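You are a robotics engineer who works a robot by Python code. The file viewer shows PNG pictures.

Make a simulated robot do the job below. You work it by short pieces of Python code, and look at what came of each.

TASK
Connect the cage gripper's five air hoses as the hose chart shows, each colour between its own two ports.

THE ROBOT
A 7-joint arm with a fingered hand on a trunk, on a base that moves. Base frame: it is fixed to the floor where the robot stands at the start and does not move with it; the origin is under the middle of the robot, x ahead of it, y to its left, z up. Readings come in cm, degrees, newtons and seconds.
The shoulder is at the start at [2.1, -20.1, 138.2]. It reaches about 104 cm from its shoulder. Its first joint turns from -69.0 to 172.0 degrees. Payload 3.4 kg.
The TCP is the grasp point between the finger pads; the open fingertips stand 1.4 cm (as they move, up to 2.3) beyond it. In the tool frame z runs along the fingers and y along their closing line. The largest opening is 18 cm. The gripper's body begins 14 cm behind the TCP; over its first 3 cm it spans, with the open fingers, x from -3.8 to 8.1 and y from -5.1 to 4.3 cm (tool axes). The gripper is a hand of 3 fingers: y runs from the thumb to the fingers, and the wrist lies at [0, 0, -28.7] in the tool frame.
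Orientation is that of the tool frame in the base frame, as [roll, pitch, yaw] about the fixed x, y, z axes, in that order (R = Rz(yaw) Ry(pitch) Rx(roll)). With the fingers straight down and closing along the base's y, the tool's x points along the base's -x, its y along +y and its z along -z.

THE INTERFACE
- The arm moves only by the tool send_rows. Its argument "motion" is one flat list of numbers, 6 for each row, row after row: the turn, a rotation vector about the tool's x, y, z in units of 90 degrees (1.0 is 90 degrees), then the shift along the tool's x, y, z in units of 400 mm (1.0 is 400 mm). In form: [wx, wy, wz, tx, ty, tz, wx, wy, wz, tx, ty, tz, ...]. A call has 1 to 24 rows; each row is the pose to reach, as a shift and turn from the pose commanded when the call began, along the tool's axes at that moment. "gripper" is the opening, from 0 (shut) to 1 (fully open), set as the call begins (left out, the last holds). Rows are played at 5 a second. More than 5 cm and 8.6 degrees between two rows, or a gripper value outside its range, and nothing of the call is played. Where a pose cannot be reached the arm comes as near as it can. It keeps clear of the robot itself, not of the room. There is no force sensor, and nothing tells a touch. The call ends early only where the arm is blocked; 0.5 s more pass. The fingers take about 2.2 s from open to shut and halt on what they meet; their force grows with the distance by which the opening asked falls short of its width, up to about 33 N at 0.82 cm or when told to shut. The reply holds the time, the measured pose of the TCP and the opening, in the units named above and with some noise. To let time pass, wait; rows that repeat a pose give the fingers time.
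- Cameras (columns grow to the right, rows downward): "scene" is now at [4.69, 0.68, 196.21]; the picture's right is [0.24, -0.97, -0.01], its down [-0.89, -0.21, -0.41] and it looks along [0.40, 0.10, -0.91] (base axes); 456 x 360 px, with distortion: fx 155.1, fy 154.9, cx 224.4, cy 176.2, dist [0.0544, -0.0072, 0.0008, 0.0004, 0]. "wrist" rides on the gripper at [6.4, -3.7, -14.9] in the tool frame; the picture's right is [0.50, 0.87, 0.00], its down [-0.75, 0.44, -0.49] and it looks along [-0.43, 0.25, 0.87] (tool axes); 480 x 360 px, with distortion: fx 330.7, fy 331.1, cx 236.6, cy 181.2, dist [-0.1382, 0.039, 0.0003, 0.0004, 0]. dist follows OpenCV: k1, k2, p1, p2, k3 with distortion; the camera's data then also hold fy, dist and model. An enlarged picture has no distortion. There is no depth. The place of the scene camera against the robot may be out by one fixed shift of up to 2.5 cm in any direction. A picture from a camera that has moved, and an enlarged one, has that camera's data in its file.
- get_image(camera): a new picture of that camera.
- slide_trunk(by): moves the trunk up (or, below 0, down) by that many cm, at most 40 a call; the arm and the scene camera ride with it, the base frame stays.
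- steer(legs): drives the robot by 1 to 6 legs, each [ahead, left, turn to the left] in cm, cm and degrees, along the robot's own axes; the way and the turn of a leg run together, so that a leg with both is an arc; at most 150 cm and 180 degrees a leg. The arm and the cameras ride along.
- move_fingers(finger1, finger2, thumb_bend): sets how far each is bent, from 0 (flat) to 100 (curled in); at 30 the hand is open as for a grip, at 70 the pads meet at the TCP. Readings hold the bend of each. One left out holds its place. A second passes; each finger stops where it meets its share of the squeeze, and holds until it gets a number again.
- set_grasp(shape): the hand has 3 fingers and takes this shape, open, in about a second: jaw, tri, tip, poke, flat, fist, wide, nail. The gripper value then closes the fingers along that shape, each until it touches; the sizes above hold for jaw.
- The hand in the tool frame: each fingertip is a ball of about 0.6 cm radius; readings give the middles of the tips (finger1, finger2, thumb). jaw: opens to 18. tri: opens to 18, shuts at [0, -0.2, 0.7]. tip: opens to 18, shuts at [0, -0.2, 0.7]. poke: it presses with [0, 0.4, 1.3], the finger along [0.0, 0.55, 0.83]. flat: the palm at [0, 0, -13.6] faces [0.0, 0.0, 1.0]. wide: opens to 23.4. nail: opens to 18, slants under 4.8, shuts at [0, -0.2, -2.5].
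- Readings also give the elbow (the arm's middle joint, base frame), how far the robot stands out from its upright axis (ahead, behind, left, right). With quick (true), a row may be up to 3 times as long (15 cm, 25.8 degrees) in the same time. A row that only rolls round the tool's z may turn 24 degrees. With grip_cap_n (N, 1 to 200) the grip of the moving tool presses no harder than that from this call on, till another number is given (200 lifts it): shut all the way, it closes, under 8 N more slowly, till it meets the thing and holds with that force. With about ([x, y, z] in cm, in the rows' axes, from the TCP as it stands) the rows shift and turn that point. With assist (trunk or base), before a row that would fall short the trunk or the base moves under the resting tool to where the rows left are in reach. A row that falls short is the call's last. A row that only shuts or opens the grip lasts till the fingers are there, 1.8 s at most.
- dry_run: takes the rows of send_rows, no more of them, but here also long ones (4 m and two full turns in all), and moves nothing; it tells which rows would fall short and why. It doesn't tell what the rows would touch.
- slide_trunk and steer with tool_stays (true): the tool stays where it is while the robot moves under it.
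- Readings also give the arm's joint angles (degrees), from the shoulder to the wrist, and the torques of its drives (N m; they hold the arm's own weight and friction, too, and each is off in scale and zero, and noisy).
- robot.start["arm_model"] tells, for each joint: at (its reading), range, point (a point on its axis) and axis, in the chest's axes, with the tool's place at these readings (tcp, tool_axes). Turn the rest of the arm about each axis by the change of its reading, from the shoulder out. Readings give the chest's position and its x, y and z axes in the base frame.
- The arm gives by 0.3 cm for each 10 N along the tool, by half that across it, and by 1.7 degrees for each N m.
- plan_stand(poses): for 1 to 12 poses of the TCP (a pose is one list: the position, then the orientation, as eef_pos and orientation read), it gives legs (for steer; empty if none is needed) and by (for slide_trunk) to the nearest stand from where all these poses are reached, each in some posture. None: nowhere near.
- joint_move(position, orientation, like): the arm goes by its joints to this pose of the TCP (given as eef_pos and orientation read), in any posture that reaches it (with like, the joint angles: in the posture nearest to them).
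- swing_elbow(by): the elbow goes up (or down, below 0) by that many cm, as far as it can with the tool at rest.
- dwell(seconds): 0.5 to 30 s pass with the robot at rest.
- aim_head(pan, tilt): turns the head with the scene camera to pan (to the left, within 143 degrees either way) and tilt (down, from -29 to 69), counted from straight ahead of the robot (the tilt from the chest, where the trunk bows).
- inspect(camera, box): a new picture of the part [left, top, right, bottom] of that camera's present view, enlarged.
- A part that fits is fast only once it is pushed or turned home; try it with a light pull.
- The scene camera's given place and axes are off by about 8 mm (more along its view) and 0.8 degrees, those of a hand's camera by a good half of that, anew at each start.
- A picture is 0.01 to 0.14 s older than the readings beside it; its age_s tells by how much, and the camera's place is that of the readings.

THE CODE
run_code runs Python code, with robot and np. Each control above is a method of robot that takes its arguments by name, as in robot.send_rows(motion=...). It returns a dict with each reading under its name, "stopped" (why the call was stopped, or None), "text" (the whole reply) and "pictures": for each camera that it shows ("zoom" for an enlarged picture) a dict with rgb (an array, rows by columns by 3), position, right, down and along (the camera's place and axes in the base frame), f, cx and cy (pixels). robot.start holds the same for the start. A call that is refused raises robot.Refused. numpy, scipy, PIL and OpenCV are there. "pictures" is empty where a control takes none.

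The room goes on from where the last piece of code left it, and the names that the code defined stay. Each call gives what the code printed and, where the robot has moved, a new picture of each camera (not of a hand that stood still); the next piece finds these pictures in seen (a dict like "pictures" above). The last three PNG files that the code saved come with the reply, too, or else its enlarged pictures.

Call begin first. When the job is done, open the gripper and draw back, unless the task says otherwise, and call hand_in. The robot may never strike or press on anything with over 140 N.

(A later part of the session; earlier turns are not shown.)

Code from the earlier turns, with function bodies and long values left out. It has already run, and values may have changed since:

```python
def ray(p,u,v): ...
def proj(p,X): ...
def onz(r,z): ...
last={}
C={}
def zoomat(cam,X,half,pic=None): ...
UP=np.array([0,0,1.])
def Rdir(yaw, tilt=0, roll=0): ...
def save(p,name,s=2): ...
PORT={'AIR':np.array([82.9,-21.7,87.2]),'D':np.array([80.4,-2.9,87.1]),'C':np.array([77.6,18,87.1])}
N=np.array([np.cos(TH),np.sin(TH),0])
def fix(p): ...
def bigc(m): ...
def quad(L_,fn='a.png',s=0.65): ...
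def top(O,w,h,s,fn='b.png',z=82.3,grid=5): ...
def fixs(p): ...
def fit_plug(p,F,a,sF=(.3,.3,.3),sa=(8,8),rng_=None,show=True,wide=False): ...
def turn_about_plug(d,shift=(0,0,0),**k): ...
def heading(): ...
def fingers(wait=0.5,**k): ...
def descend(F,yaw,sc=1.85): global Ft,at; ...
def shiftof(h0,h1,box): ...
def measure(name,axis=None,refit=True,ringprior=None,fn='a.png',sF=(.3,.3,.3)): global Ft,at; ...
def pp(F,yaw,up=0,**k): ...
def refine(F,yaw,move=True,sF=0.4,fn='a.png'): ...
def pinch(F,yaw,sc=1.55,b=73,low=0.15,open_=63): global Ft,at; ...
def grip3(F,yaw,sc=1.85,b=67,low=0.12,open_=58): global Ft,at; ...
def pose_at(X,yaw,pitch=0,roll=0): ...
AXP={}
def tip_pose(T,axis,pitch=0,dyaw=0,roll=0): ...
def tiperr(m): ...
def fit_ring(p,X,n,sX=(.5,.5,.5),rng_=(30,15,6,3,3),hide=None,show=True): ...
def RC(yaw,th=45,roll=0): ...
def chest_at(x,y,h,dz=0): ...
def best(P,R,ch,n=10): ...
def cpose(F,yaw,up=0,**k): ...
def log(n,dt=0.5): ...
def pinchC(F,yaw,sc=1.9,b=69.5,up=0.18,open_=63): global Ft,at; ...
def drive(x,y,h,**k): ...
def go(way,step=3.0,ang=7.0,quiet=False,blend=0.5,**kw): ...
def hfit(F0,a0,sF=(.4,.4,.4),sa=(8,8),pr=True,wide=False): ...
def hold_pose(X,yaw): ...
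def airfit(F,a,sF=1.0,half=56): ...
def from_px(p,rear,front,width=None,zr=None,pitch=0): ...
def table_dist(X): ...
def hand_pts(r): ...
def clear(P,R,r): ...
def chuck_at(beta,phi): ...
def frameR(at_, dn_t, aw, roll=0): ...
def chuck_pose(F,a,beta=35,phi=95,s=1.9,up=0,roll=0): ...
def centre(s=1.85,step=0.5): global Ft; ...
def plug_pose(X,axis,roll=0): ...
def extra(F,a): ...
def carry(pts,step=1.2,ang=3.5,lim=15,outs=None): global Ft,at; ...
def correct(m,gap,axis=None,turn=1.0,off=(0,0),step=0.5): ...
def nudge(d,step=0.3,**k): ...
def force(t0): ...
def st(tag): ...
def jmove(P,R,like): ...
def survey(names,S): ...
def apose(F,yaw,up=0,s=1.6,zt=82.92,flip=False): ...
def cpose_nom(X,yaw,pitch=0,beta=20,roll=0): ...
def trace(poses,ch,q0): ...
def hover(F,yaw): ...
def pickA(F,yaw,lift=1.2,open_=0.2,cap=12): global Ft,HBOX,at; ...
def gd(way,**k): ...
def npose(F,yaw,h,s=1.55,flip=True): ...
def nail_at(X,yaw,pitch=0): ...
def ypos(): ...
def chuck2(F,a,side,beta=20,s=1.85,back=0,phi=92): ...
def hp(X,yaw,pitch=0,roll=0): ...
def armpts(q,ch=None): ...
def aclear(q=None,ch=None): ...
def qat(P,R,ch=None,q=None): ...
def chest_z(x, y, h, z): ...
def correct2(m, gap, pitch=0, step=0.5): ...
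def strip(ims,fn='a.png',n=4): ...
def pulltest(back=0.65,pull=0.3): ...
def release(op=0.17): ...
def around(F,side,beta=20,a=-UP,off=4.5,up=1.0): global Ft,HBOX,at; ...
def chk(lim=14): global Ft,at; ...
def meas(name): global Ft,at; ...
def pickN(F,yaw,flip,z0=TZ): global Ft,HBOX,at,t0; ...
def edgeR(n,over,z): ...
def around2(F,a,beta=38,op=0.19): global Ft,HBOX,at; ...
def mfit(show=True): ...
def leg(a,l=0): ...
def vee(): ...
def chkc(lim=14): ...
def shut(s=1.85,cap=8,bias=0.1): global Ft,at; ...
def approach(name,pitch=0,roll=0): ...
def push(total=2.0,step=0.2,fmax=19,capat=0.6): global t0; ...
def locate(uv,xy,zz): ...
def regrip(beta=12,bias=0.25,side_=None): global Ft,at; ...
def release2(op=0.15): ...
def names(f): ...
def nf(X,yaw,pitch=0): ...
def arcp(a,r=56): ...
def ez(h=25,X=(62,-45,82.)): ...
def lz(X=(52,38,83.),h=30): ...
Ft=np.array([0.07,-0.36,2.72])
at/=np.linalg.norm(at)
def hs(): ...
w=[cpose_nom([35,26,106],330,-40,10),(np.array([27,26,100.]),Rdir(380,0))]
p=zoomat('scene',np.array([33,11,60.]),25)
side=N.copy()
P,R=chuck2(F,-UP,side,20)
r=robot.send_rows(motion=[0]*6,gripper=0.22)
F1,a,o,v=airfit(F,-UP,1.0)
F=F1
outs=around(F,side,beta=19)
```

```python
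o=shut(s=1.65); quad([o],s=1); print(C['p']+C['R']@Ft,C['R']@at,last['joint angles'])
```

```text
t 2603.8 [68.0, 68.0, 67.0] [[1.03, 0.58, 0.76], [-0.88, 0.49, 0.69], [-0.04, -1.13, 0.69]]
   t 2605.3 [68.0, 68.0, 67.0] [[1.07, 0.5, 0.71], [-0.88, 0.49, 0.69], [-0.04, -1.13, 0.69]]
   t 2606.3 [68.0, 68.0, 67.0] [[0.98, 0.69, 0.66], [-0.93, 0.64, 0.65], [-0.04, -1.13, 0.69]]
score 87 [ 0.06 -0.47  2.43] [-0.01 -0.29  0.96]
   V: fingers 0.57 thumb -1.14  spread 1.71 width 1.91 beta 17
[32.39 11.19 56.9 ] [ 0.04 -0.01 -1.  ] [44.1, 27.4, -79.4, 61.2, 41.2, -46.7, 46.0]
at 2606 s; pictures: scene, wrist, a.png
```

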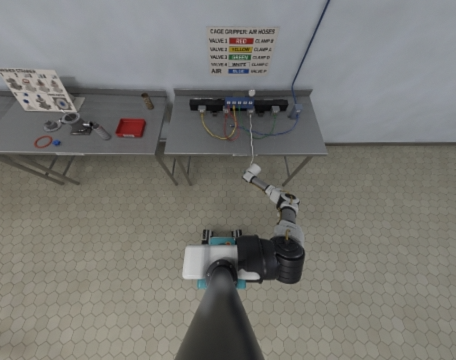

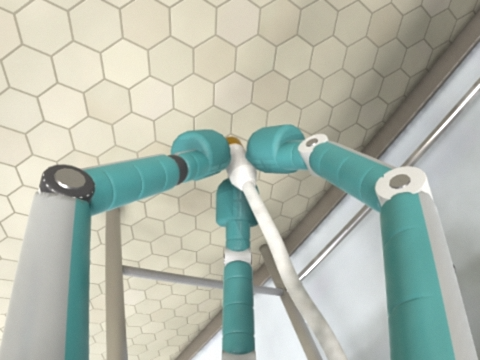

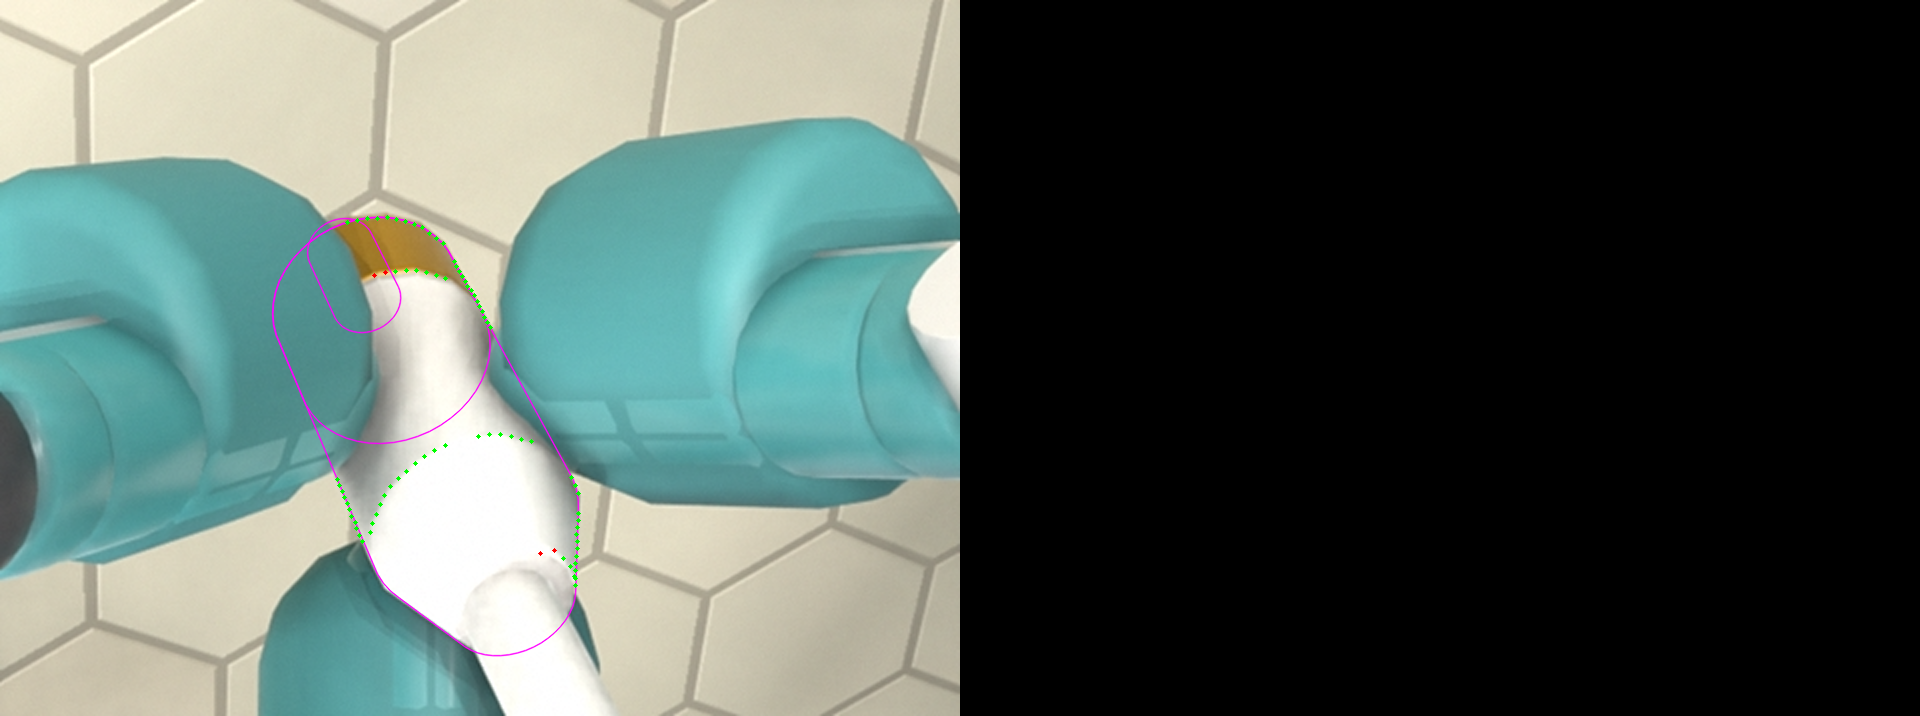

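```python
O=np.array([-3.2,20.8,0]); outs=[]; ims=[]
def hq(X,y,p_,r_=0): return hp(np.array(X)+O,y,p_,r_)
gd([hq([31,-10.3,59.5],188,-80),hq([22,-11.5,68],188,-60)],step=1.2,ang=3.5); chkc()
gd([hq([18.5,-12,82],188,-45),hq([26,-14,99],215,-48)],step=1.2,ang=3.5); chkc()
gd([hq([33,-20,107],250,-44)],step=1.2,ang=3.5); chkc()
gd([hq([43,-18,114],285,-30)],step=1.2,ang=3.5); chkc()
quad(outs[-4:]); top([58,15],100,70,9)
```

```text
at [19.81, 9.48, 70.3] err [0.   0.13 0.04] [-0.16 -0.27 -0.16] w 1.11 q [53.0, 34.1, -75.3, 77.7, 70.3, -85.6, 41.7]
  score 87 Ft [ 0.06 -0.42  2.47] at [-0.   -0.28  0.96] head [-173.04  -60.89] | s [2.05 2.04 1.56] left [-0.92  0.99  0.11] up [-0.55 -0.53  1.08] tips [ 0.98  0.69  0.66 -0.93  0.64  0.65 -0.03 -1.02  0.67]
   V: fingers 0.54 thumb -1.08  spread 1.61 width 1.91 beta 16
at [24.09, 7.74, 101.06] err [0.06 0.16 0.02] [ 0.04 -0.11  0.12] w 1.19 q [97.6, 29.9, -103.7, 75.5, 105.7, -106.2, 17.8]
  score 83 Ft [ 0.09 -0.46  2.42] at [-0.01 -0.27  0.96] head [-143.96  -48.32] | s [2.02 1.99 1.46] left [-0.86  1.05  0.06] up [-0.64 -0.56  1.11] tips [ 0.98  0.69  0.66 -0.93  0.64  0.65  0.03 -1.13  0.71]
   refit 84 [ 0.09 -0.46  2.42] [-0.01 -0.27  0.96]
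   V: fingers 0.60 thumb -1.11  spread 1.71 width 1.91 beta 16
at [30.43, 2.4, 108.87] err [-0.04  0.13  0.01] [-0.46 -0.07 -0.23] w 1.19 q [107.9, 24.9, -115.1, 70.1, 99.6, -107.9, -22.4]
  score 79 Ft [ 0.11 -0.47  2.44] at [ 0.02 -0.29  0.96] head [-112.44  -42.32] | s [2.03 2.06 1.46] left [-0.93  0.98  0.08] up [-0.56 -0.56  1.14] tips [ 0.98  0.69  0.66 -0.93  0.64  0.65  0.03 -1.13  0.71]
   refit 84 [ 0.08 -0.5   2.46] [ 0.02 -0.31  0.95]
   V: fingers 0.55 thumb -1.14  spread 1.69 width 1.91 beta 18
at [39.27, 4.78, 115.54] err [-0.05  0.02  0.04] [ 0.07  0.26 -0.06] w 1.25 q [111.1, 18.1, -119.6, 69.7, 82.8, -101.5, -53.3]
  score 58 Ft [ 0.29 -0.46  2.3 ] at [ 0.11 -0.29  0.95] head [-81.16 -30.95] | s [1.82 1.89 1.35] left [-0.92  0.94  0.12] up [-0.57 -0.6   1.14] tips [ 0.98  0.69  0.66 -0.88  0.59  0.76  0.08 -1.16  0.68]
   refit 96 [ 0.26 -0.41  2.43] [ 0.07 -0.24  0.97]
   V: fingers 0.59 thumb -1.16  spread 1.75 width 1.86 beta 15
at 2633 s; pictures: scene, wrist, a.png, b.png
```

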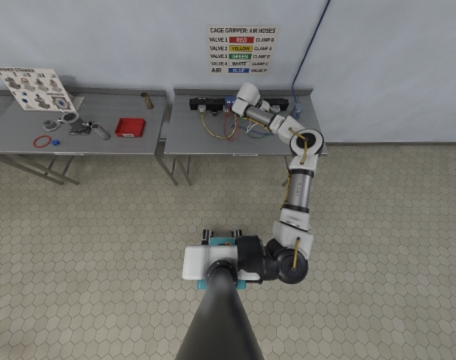

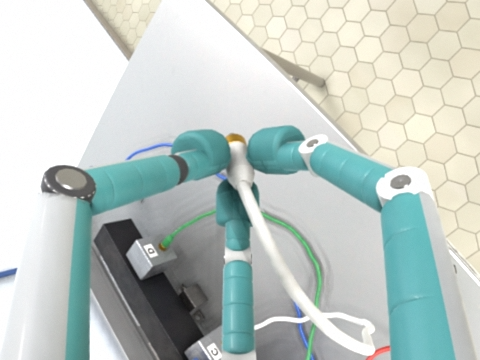

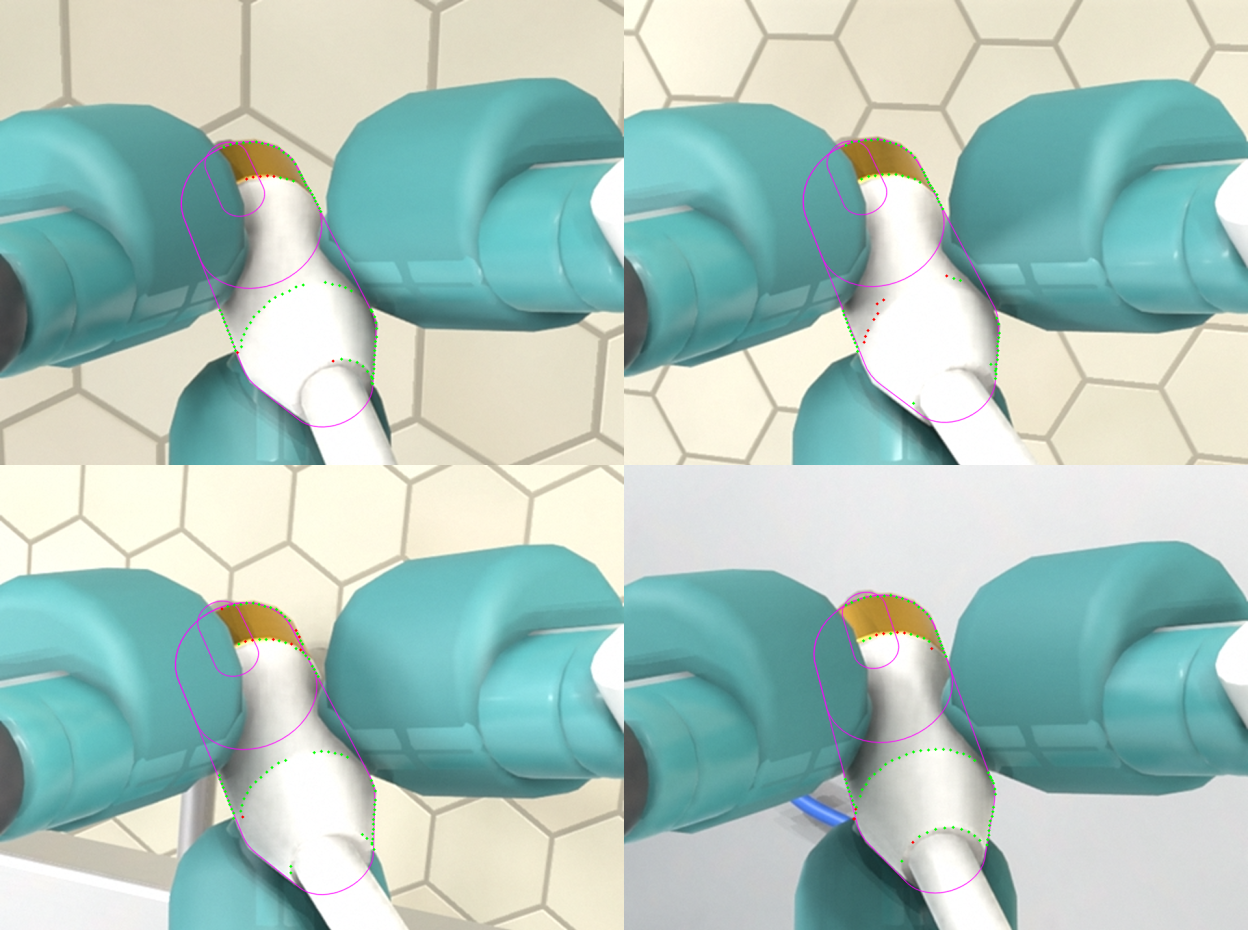

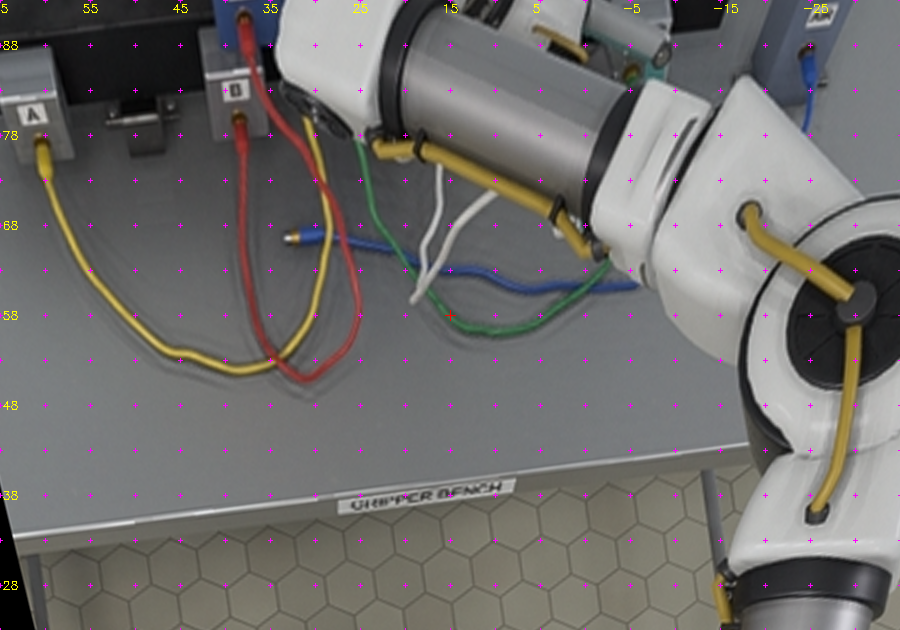

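```python
outs=[]; ims=[]
gd([hq([51,-12,118],330,-14)],step=1.2,ang=3.5); hs()
gd([hq([54,-3,120],368,0)],step=1.2,ang=3.5); hs()
drive(-15,48,8,tool_stays=True); hs()
V4=PORT['4']
w4=[hp(V4-16*N+[0,-1,12],8.2,0,-30),hp(V4-7*N+[0,0,1],8.2,0,-30),hp(V4,8.2,0,-30)]
print(last['joint angles'])
for P,R in w4: q=qat(P,R); print(q[0],q[2],aclear(q[0]))
quad(ims); top([58,15],100,70,9)
```

```text
at [45.8, 10.06, 118.71] err [-0.01  0.01 -0.08] [ 0.22 -0.02  0.05] w 1.14 q [113.2, 32.1, -123.7, 98.8, 42.8, -80.4, -66.7]
[[0.98, 0.69, 0.66], [-0.88, 0.63, 0.71], [0.08, -1.16, 0.68]]
at [48.35, 17.81, 120.16] err [ 0.01  0.26 -0.04] [-0.09  0.04  0.2 ] w 1.19 q [105.1, 45.9, -121.5, 100.1, 3.5, -44.1, -71.3]
[[0.98, 0.69, 0.66], [-0.88, 0.63, 0.71], [0.04, -0.99, 0.57]]
base [-14.34, 48.58, 7.7] None tcp [48.84, 17.67, 120.11]
[[0.98, 0.69, 0.66], [-0.94, 0.6, 0.73], [0.04, -0.99, 0.57]]
[110.8, 100.9, -122.1, 136.6, 4.8, -33.3, -100.0]
[ 105.62   76.62 -138.57  115.16  -26.41  -44.04  -87.89] 8 22.3
[  93.99   55.26 -141.82   89.13  -35.12  -45.11  -61.64] 5 11.8
[  89.35   46.95 -138.     72.97  -35.55  -37.61  -55.24] 9 11.6
at 2658 s; pictures: scene, wrist, a.png, b.png
```

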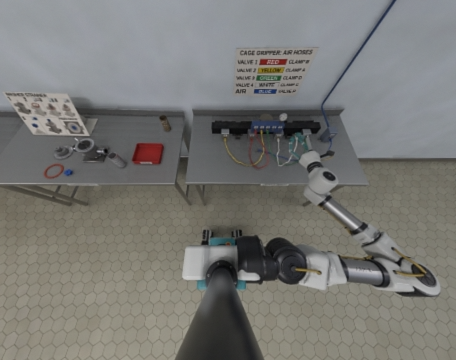

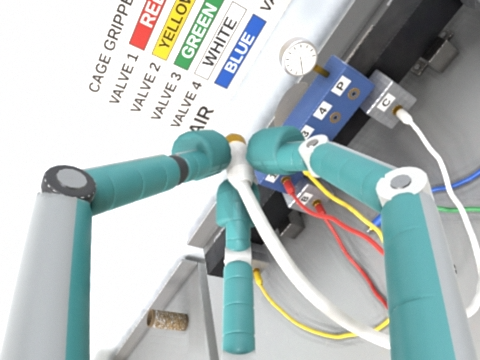

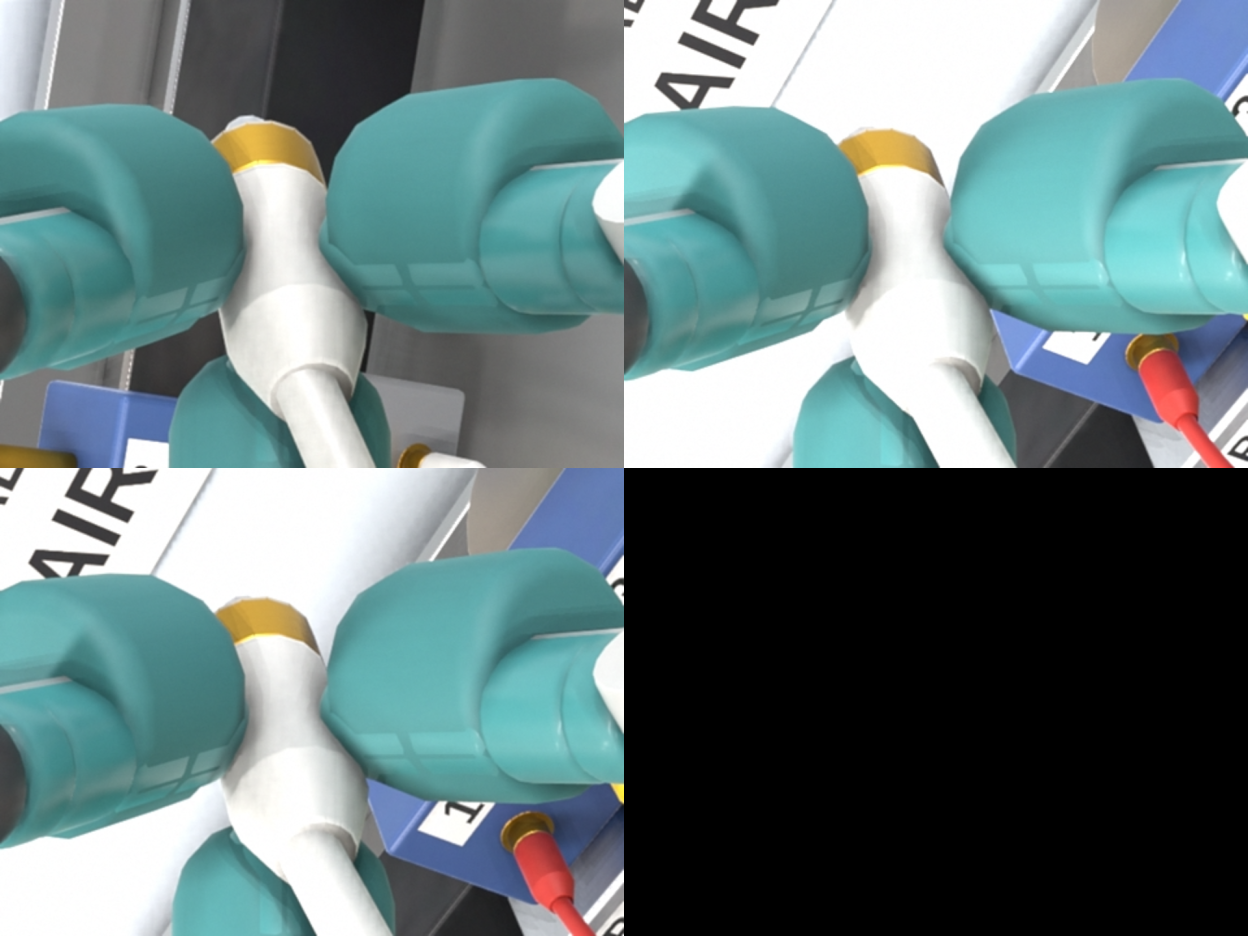

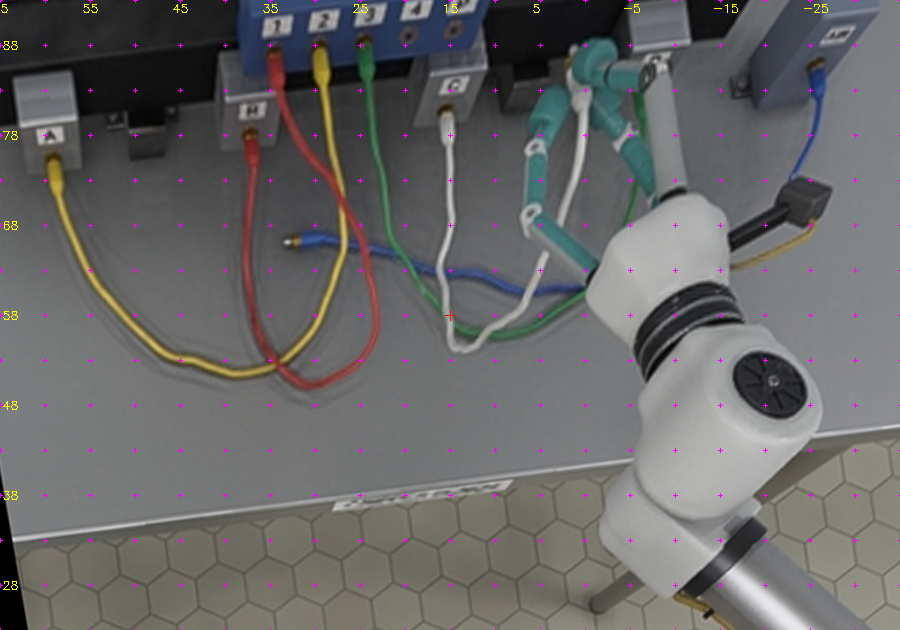

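```python
outs=[]
gd([hp(V4-20*N+[0,-1,18],8.2,0,-20),hp(V4-14*N+[0,-0.5,9],8.2,0,-30)],step=1.0,ang=3)
gd([hp(V4-9*N+[0,0,3],8.2,0,-30)],step=0.8,ang=3); chkc()
quad(outs[-1:],s=1); top([62,18],60,45,14); print(aclear())
```

```text
at [59.83, 20.79, 104.77] err [ 0.07  0.17 -0.03] [ 0.02  0.12 -0.02] w 1.14 q [89.1, 73.7, -123.0, 111.4, -27.1, -45.0, -89.1]
at [64.57, 21.85, 98.83] err [-0.14  0.01  0.03] [0.   0.2  0.13] w 1.18 q [82.0, 64.3, -120.8, 97.1, -32.6, -43.2, -79.2]
  score 89 Ft [ 0.2  -0.26  2.6 ] at [ 0.03 -0.14  0.99] head [ 7.29 -6.63] | s [2.03 2.16 1.79] left [-1.06  0.72  0.69] up [-0.17 -0.95  0.85] tips [ 0.98  0.69  0.66 -0.95  0.51  0.56 -0.03 -1.08  0.69]
   V: fingers 0.57 thumb -1.08  spread 1.65 width 1.93 beta 8
12.7
at 2672 s; pictures: scene, wrist, a.png, b.png
```

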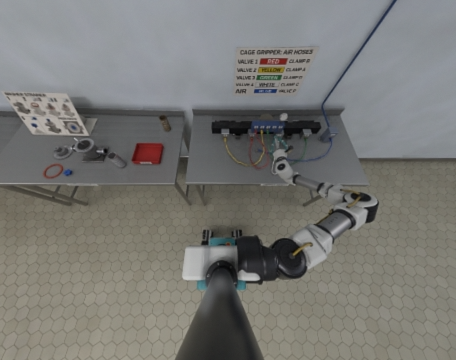

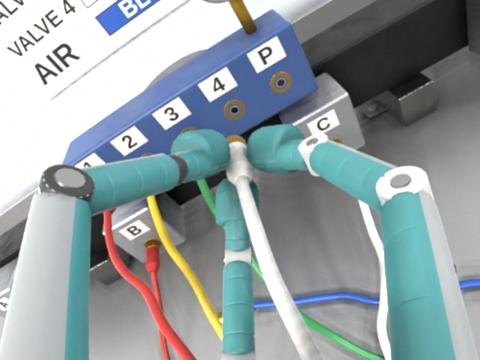

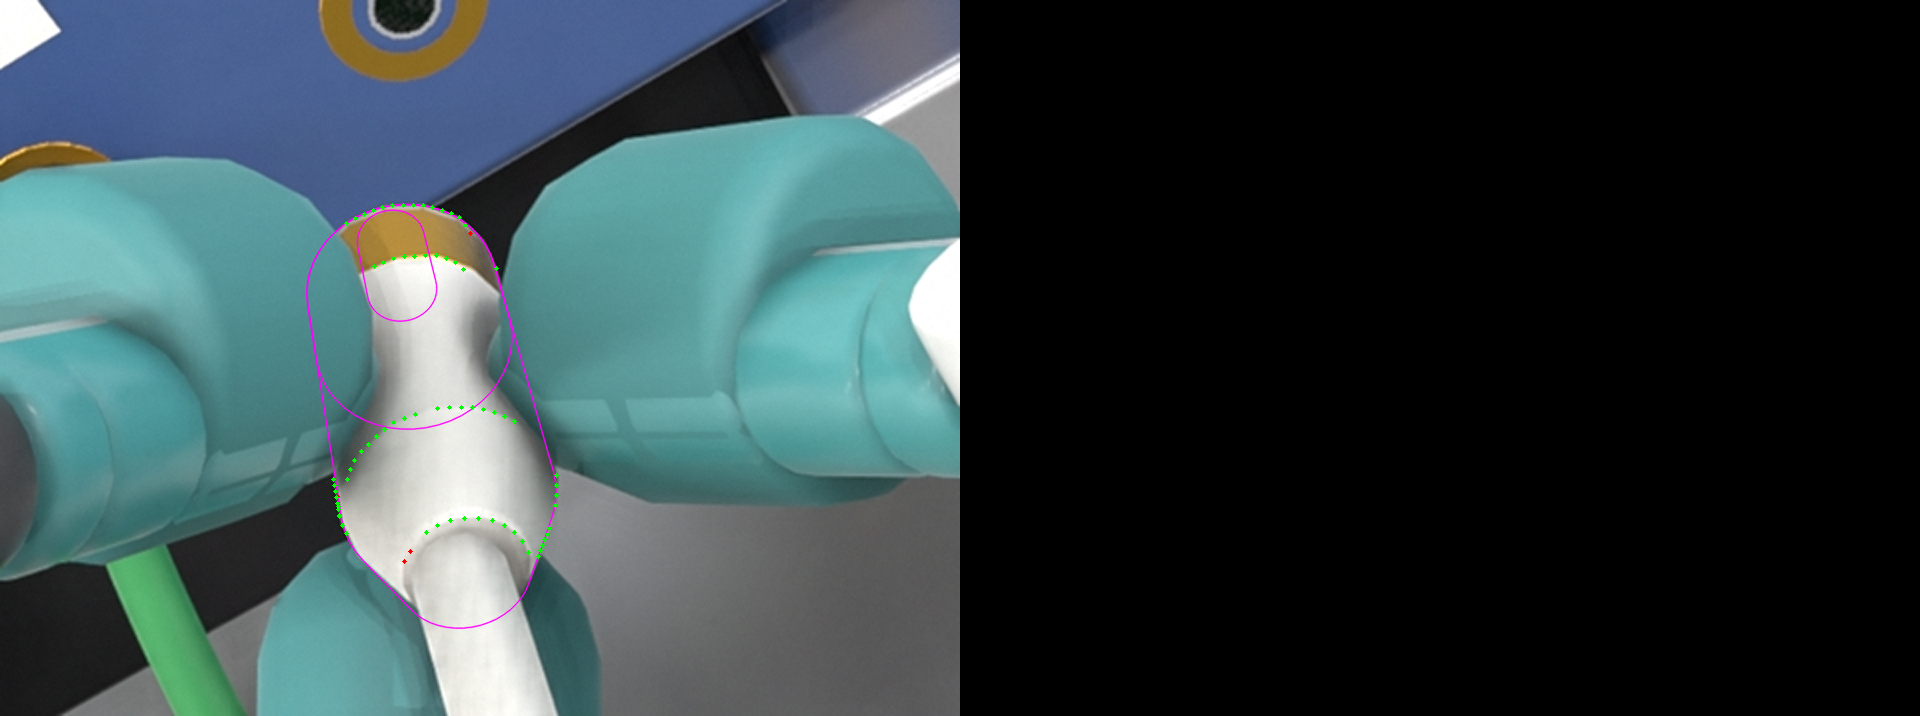

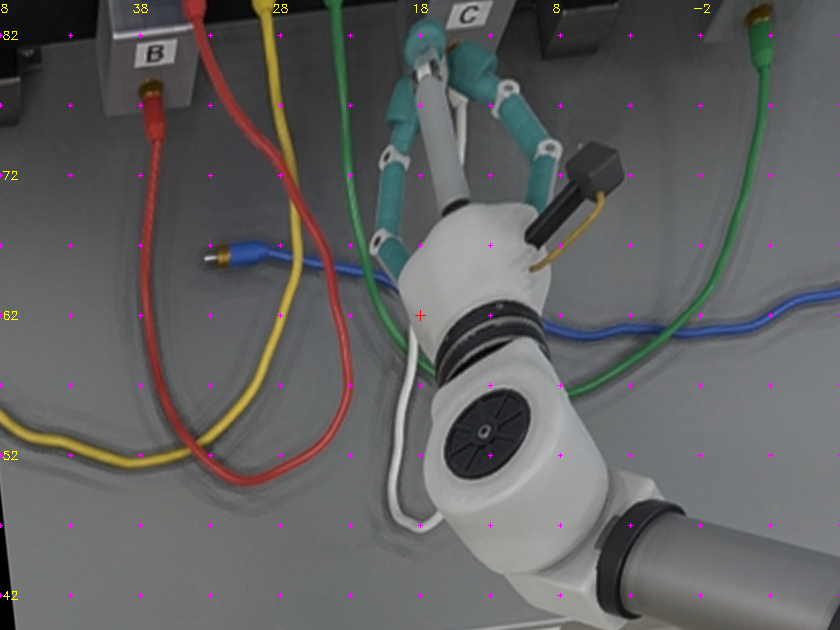

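```python
outs=[]
m=approach('4',0,-30)
```

```text
arm clear 8.9
  score 90 Ft [ 0.18 -0.25  2.58] at [ 0.02 -0.14  0.99] head [ 8.6  -2.27] | s [1.97 2.13 1.76] left [-1.04  0.71  0.7 ] up [-0.08 -0.95  0.85] tips [ 1.01  0.61  0.7  -0.95  0.51  0.56 -0.03 -1.08  0.69]
   refit 95 [ 0.14 -0.28  2.6 ] [ 0.01 -0.15  0.99]
   V: fingers 0.53 thumb -1.08  spread 1.61 width 1.96 beta 9
fit: n 78 inl 73 score 90 sd [0.02 0.01 0.06] [0.25 0.19]
  plug moved in hand [0.03 0.05 0.03] [0.89 0.76 0.1 ] tips [[1.01, 0.61, 0.7], [-0.95, 0.51, 0.56], [-0.01, -0.96, 0.69]]
ring: n 144 inl 144 med 0.26 sd [0.01 0.01 0.04]
  port - collar (ahead,left,up): ring [ 6.93 -0.26 -1.32]  by map [ 6.77 -0.26 -1.06]  plug dir (left,up) deg [ 0.11 -1.99]  port seen at [76.24 23.31 95.41]
fit: n 74 inl 72 score 88 sd [0.02 0.01 0.05] [0.22 0.19]
  plug moved in hand [ 0.03 -0.02 -0.09] [ 0.48 -0.37 -0.07] tips [[1.01, 0.61, 0.7], [-0.85, 0.55, 0.63], [-0.01, -0.96, 0.69]]
ring: n 144 inl 144 med 0.25 sd [0.01 0.   0.03]
  port - collar (ahead,left,up): ring [5.07 0.04 0.12]  by map [4.87 0.12 0.21]  plug dir (left,up) deg [-0.   0.6]  port seen at [76.3  23.24 95.58]
fit: n 76 inl 71 score 85 sd [0.02 0.01 0.05] [0.22 0.19]
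  plug moved in hand [ 0.01 -0.01 -0.03] [ 0.05 -0.27 -0.04] tips [[1.01, 0.61, 0.7], [-0.85, 0.55, 0.63], [-0.01, -0.96, 0.69]]
ring: n 144 inl 144 med 0.26 sd [0.01 0.01 0.03]
  port - collar (ahead,left,up): ring [ 3.69 -0.02  0.01]  by map [3.52 0.13 0.24]  plug dir (left,up) deg [-0.01  0.28]  port seen at [76.27 23.17 95.44]
[ 2.77 -0.02  0.  ] 7.7 [74.1, 54.9, -117.3, 77.9, -47.4, -42.4, -62.3]
at 2678 s; pictures: scene, wrist, a.png
```

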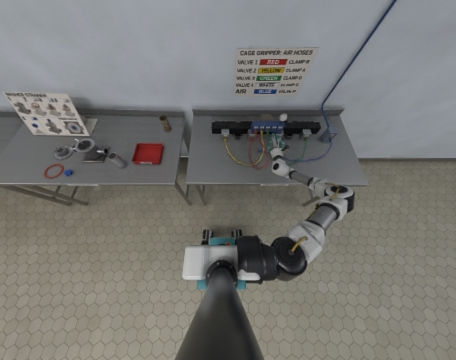

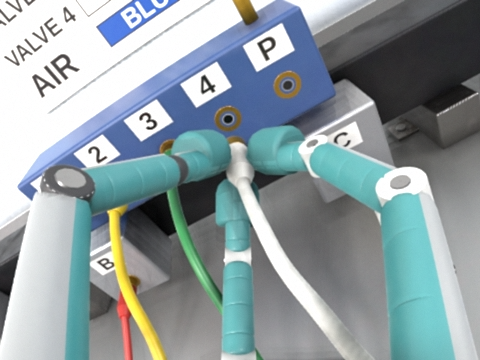

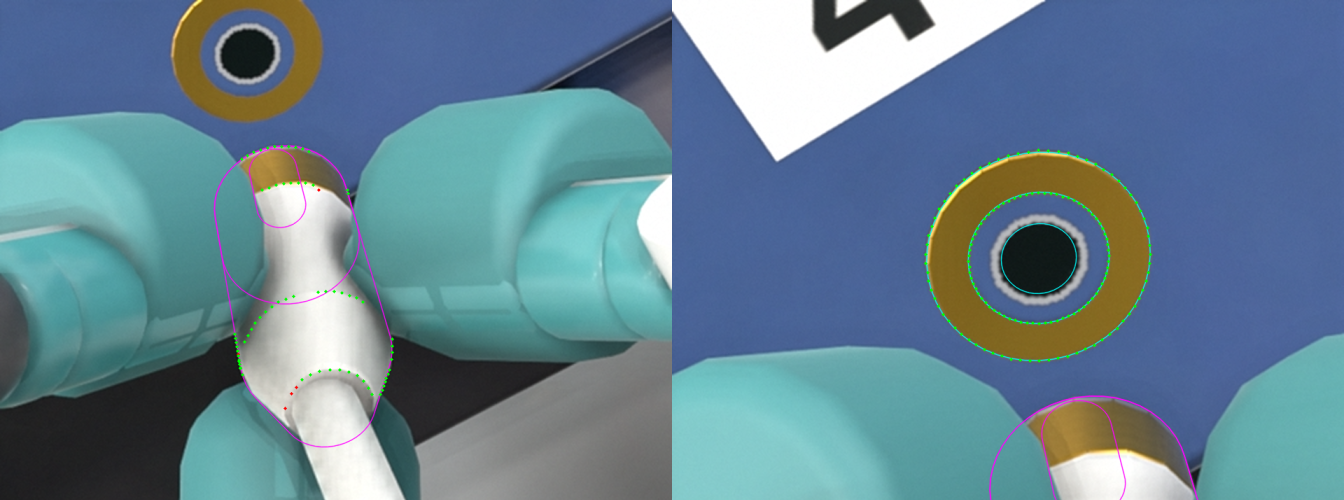

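```python
correct2(m,1.45,0)
s,ims=push(2.0); strip(ims)
```

```text
0.20 [0.4 0.  0.2] lag [-0.17 -0.    0.04] [ 1.   0.6  0.7 -1.   0.5  0.7  0.  -1.   0.6]
0.40 [0.5 0.1 0.4] lag [-0.12 -0.08  0.03] [ 1.   0.6  0.7 -1.   0.5  0.7  0.  -1.   0.6]
0.60 [ 1.3 -0.4  0.4] lag [-0.17 -0.1   0.04] [ 1.   0.6  0.7 -0.8  0.6  0.6  0.  -1.   0.6]
0.80 [ 4.8  0.1 -0. ] lag [-0.14 -0.13  0.01] [ 1.   0.6  0.7 -0.8  0.7  0.8  0.1 -0.9  0.6]
1.00 [ 5.2 -0.1  0.1] lag [-0.26 -0.11 -0.13] [ 1.   0.6  0.7 -0.8  0.7  0.8  0.1 -0.9  0.6]
1.20 [ 8.8  0.1 -0. ] lag [-0.35 -0.16 -0.07] [ 1.   0.6  0.7 -0.8  0.7  0.8 -0.  -0.9  0.5]
1.40 [12.9 -0.5 -0.9] lag [-0.44 -0.01 -0.04] [ 1.   0.6  0.7 -0.8  0.7  0.8 -0.  -0.9  0.5]
1.60 [14.8  0.2  0.1] lag [-0.6  -0.01 -0.06] [ 1.   0.7  0.7 -0.8  0.7  0.6 -0.  -0.9  0.5]
1.80 [8.7 0.1 0.5] lag [-0.43 -0.15 -0.04] [ 1.   0.7  0.7 -0.7  0.6  0.7 -0.  -0.9  0.5]
2.00 [16.9 -0.9 -1.7] lag [-0.59 -0.12 -0.02] [ 1.   0.7  0.7 -0.8  0.6  0.6 -0.  -0.9  0.5]
at 2692 s; pictures: scene, wrist, a.png
```

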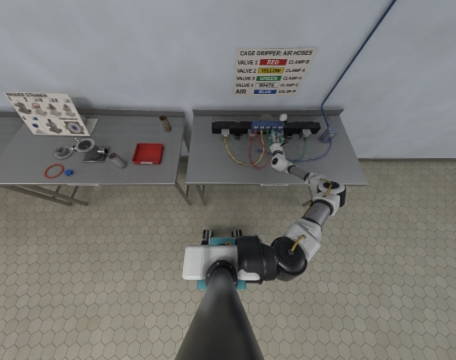

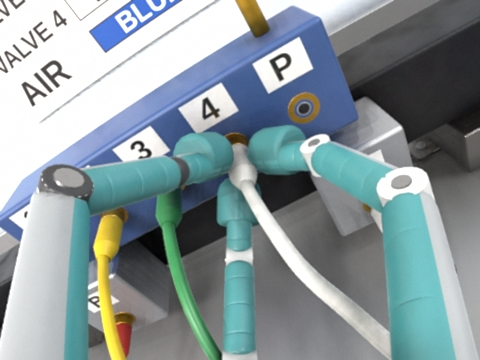

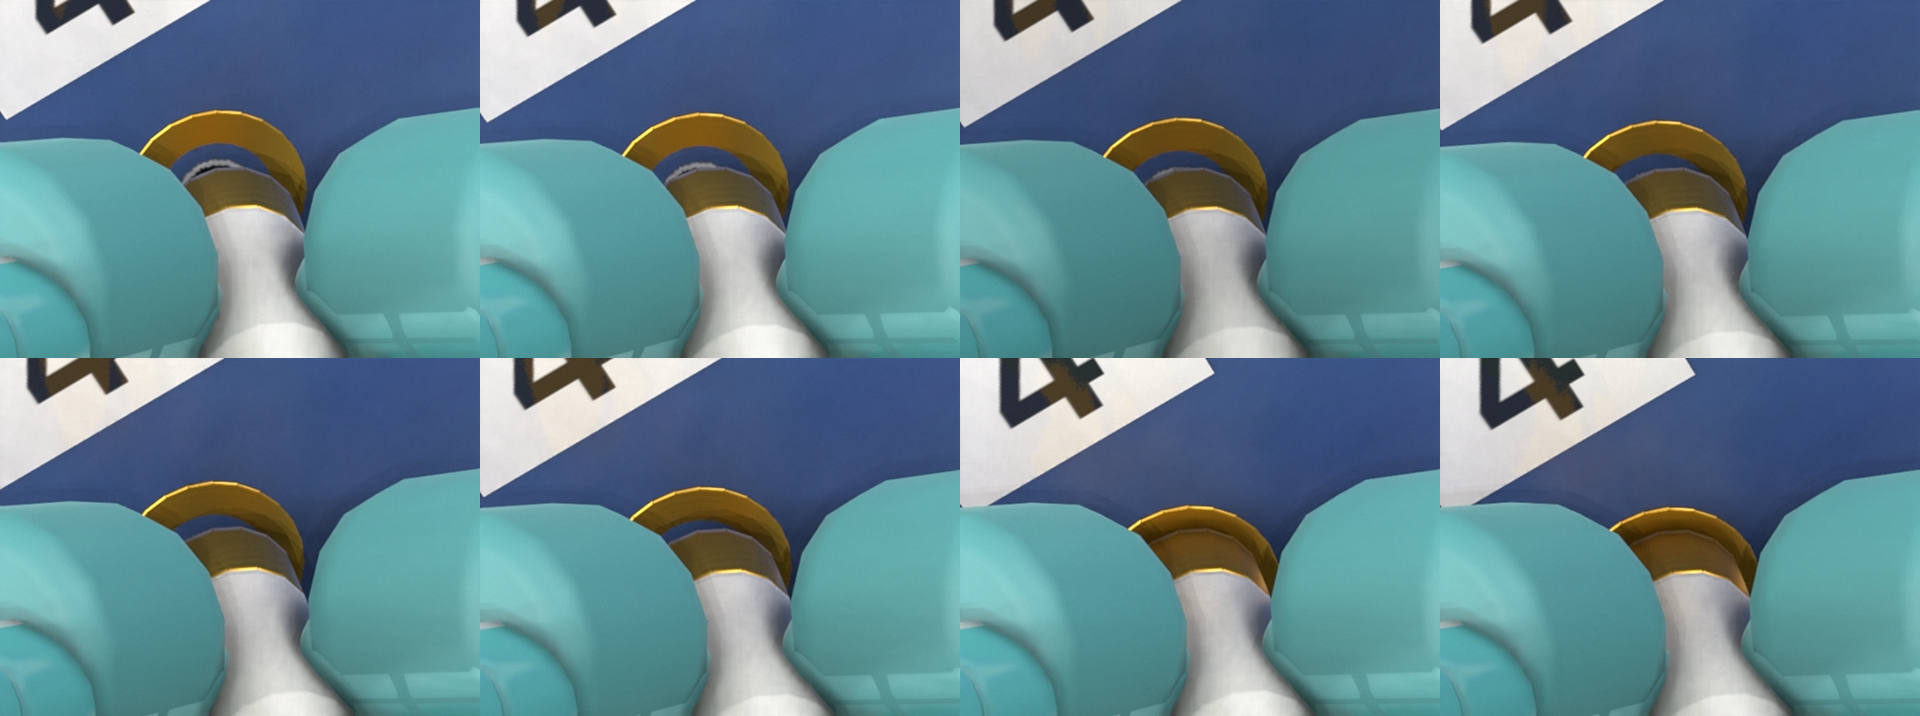

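```python
nudge([0.08,0,0]); robot.dwell(seconds=0.5)
x=pulltest(0.72,0.38); strip(x)
```

```text
neutral [ 1.77 -0.08  0.86] lag [-0.1  -0.09 -0.02] [[0.92, 0.63, 0.77], [-0.83, 0.6, 0.62], [-0.01, -0.86, 0.49]]
pull [-5.9  -0.5   0.75] lag [ 0.27 -0.08 -0.02] [[1.05, 0.61, 0.69], [-0.83, 0.6, 0.62], [-0.01, -0.91, 0.52]]
neutral [ 2.8  -0.68 -0.15] lag [-0.05 -0.11 -0.03] [[1.06, 0.64, 0.69], [-0.83, 0.6, 0.62], [-0.01, -0.88, 0.51]]
at 2697 s; pictures: scene, wrist, a.png
```

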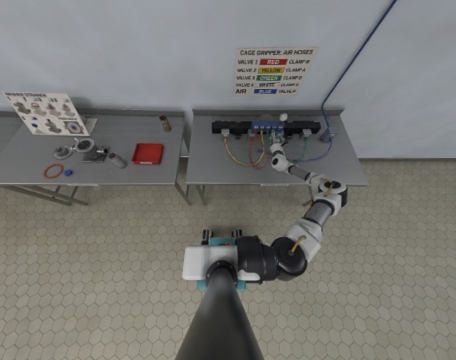

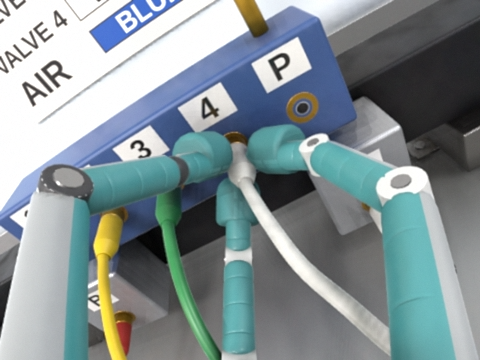

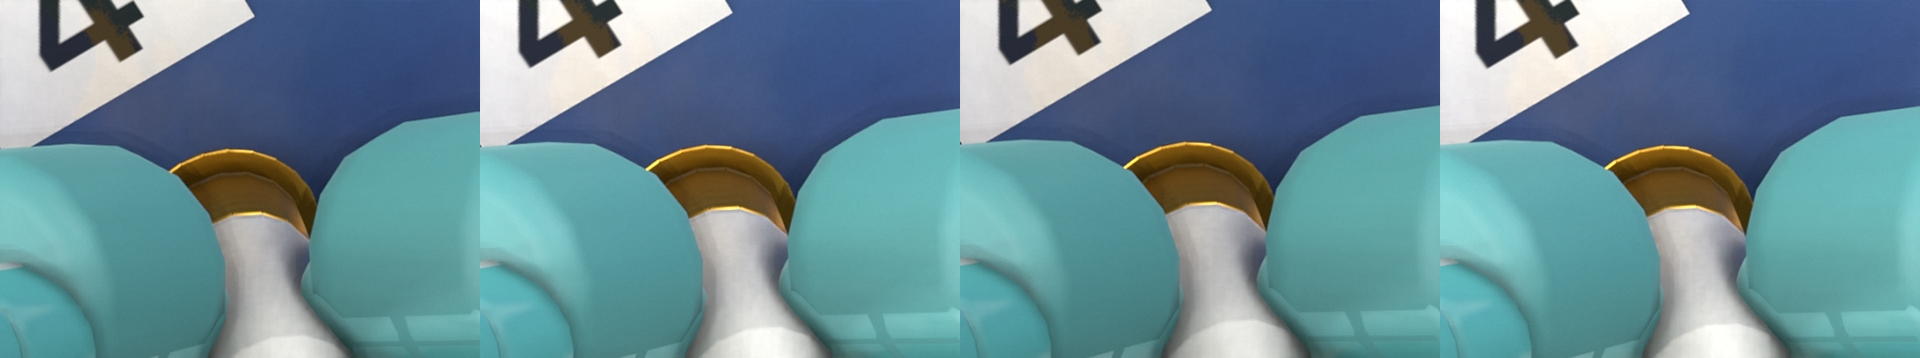

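```python
x=release2()
gd([(C['p']+np.array([-8,-3,6.]),C['R'])],step=2)
w=[cpose_nom([50,28,112],330,-40,10),(np.array([42,32,110.]),Rdir(370,0))]
gd(w,step=2.5,ang=6)
drive(-10,-8,8)
top([62,5],100,70,10)
```

```text
at [57.72, 19.56, 113.24] err [-0.07  0.02  0.15] [0.02 0.   0.01] w 2.76 q [90.2, 81.1, -116.9, 117.9, -28.3, -43.4, -93.6]
at [42.02, 32.14, 109.96] err [ 0.02  0.14 -0.04] [-0.3  -0.05  0.2 ] w 2.75 q [98.7, 53.3, -84.3, 113.6, 98.7, -99.3, -31.0]
base [-9.95, -8.88, 8.1] None tcp [46.54, -25.0, 109.96]
at 2717 s; pictures: scene, wrist, b.png
```

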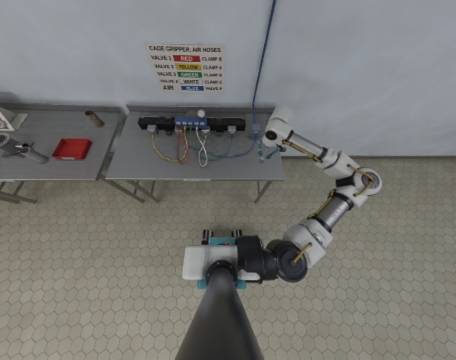

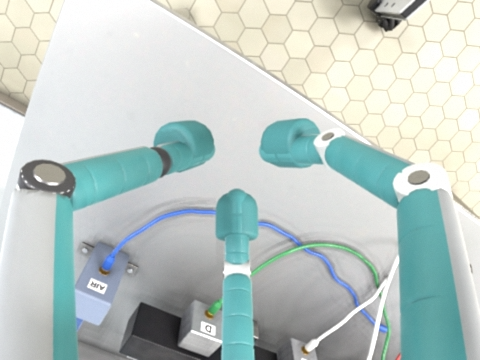

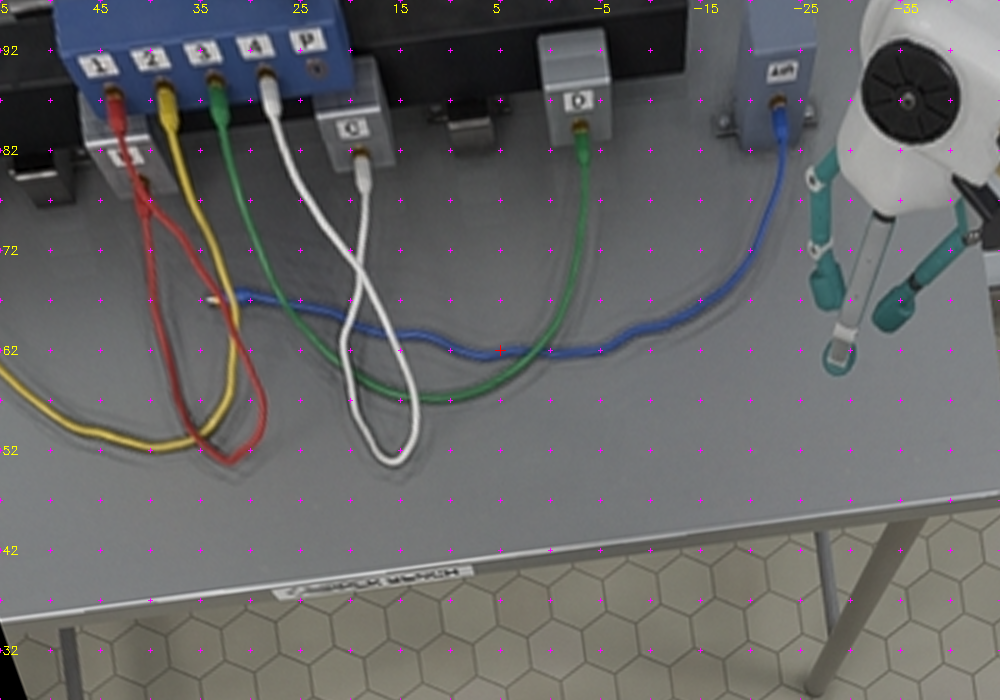

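```python
gd([(np.array([58,-24,104.]),Rdir(-45,0))],step=2.5,ang=6)
robot.dwell(seconds=0.5)
w1=fix(robot.get_image(camera='wrist')['pictures']['wrist'])
gd([(np.array([62,-6,104.]),Rdir(-45,0))],step=2.5,ang=6)
robot.dwell(seconds=0.5)
w2_=fix(robot.get_image(camera='wrist')['pictures']['wrist'])
quad([w1['rgb'],w2_['rgb']],s=1.6)
```

```text
at [57.92, -23.74, 104.21] err [-0.08  0.26  0.21] [ 0.07  0.35 -0.2 ] w 2.75 q [91.5, 41.1, -86.4, 88.6, 90.4, -94.4, 10.5]
at [61.86, -5.96, 104.04] err [-0.14  0.04  0.04] [ 0.07 -0.07  0.1 ] w 2.75 q [91.4, 15.4, -86.0, 65.0, 88.5, -93.9, 12.4]
at 2723 s; pictures: scene, wrist, a.png
```

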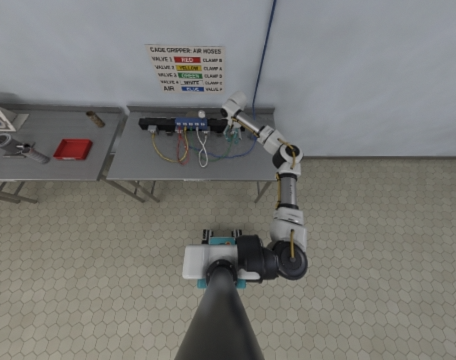

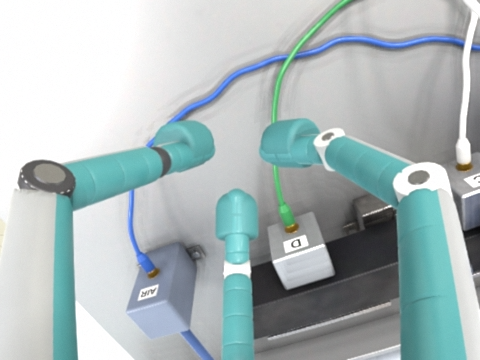

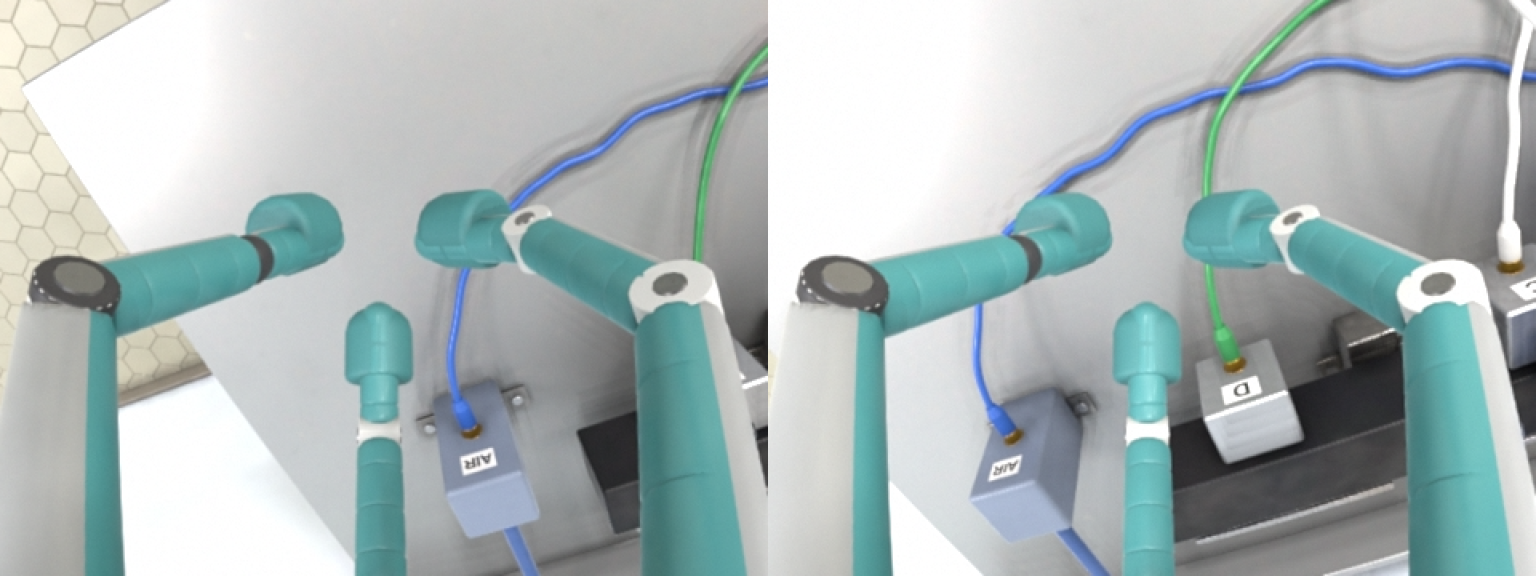

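```python
from scipy import ndimage as ndi
def bluem(p):
    im=p['rgb'].astype(float); return (im[...,2]-im[...,0]>75)&(im[...,2]-im[...,1]>55)
m1=bluem(w1); m2=bluem(w2_)
d2=ndi.distance_transform_edt(~m2)-ndi.distance_transform_edt(m2)
pts=[]
for v_ in list(range(250,166,-10))+list(range(128,80,-8)):
    us=np.where(m1[v_,270:420])[0]
    if len(us)==0: continue
    u_=us.mean()+270; best_=[]
    for z in np.arange(81.5,94,0.1):
        X=onz(ray(w1,u_,v_),z); uv=proj(w2_,X)
        best_.append((ndi.map_coordinates(d2,[[uv[1]],[uv[0]]],order=1)[0],z,X))
    b=min(best_,key=lambda t:t[0]); print(v_,round(u_),round(b[0],1),b[2])
print(PORT.get('AIR'))
```

```text
250 286 -2.8 [ 78.28 -22.45  87.5 ]
240 283 -2.2 [ 76.85 -22.59  87.2 ]
230 282 -2.6 [ 75.53 -22.49  86.9 ]
220 282 -2.4 [ 74.36 -22.22  86.5 ]
210 283 -2.6 [ 73.19 -21.77  86.2 ]
200 285 -2.0 [ 72.13 -21.28  85.8 ]
190 286 -2.9 [ 71.06 -20.9   85.4 ]
180 288 4.7 [ 69.9  -20.47  85.2 ]
170 290 14.5 [ 68.63 -19.96  85.3 ]
128 322 5.1 [ 64.58 -15.67  85.1 ]
120 329 3.9 [ 65.32 -14.01  81.5 ]
112 340 -2.8 [ 64.22 -12.91  82.6 ]
104 350 -2.6 [ 63.58 -11.61  82.6 ]
96 368 -2.8 [63.26 -9.3  82.3 ]
88 381 -2.6 [62.7  -7.75 82.2 ]
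[ 81.75 -22.06  87.5 ]
at 2723 s; pictures: none, as the robot has not moved
```

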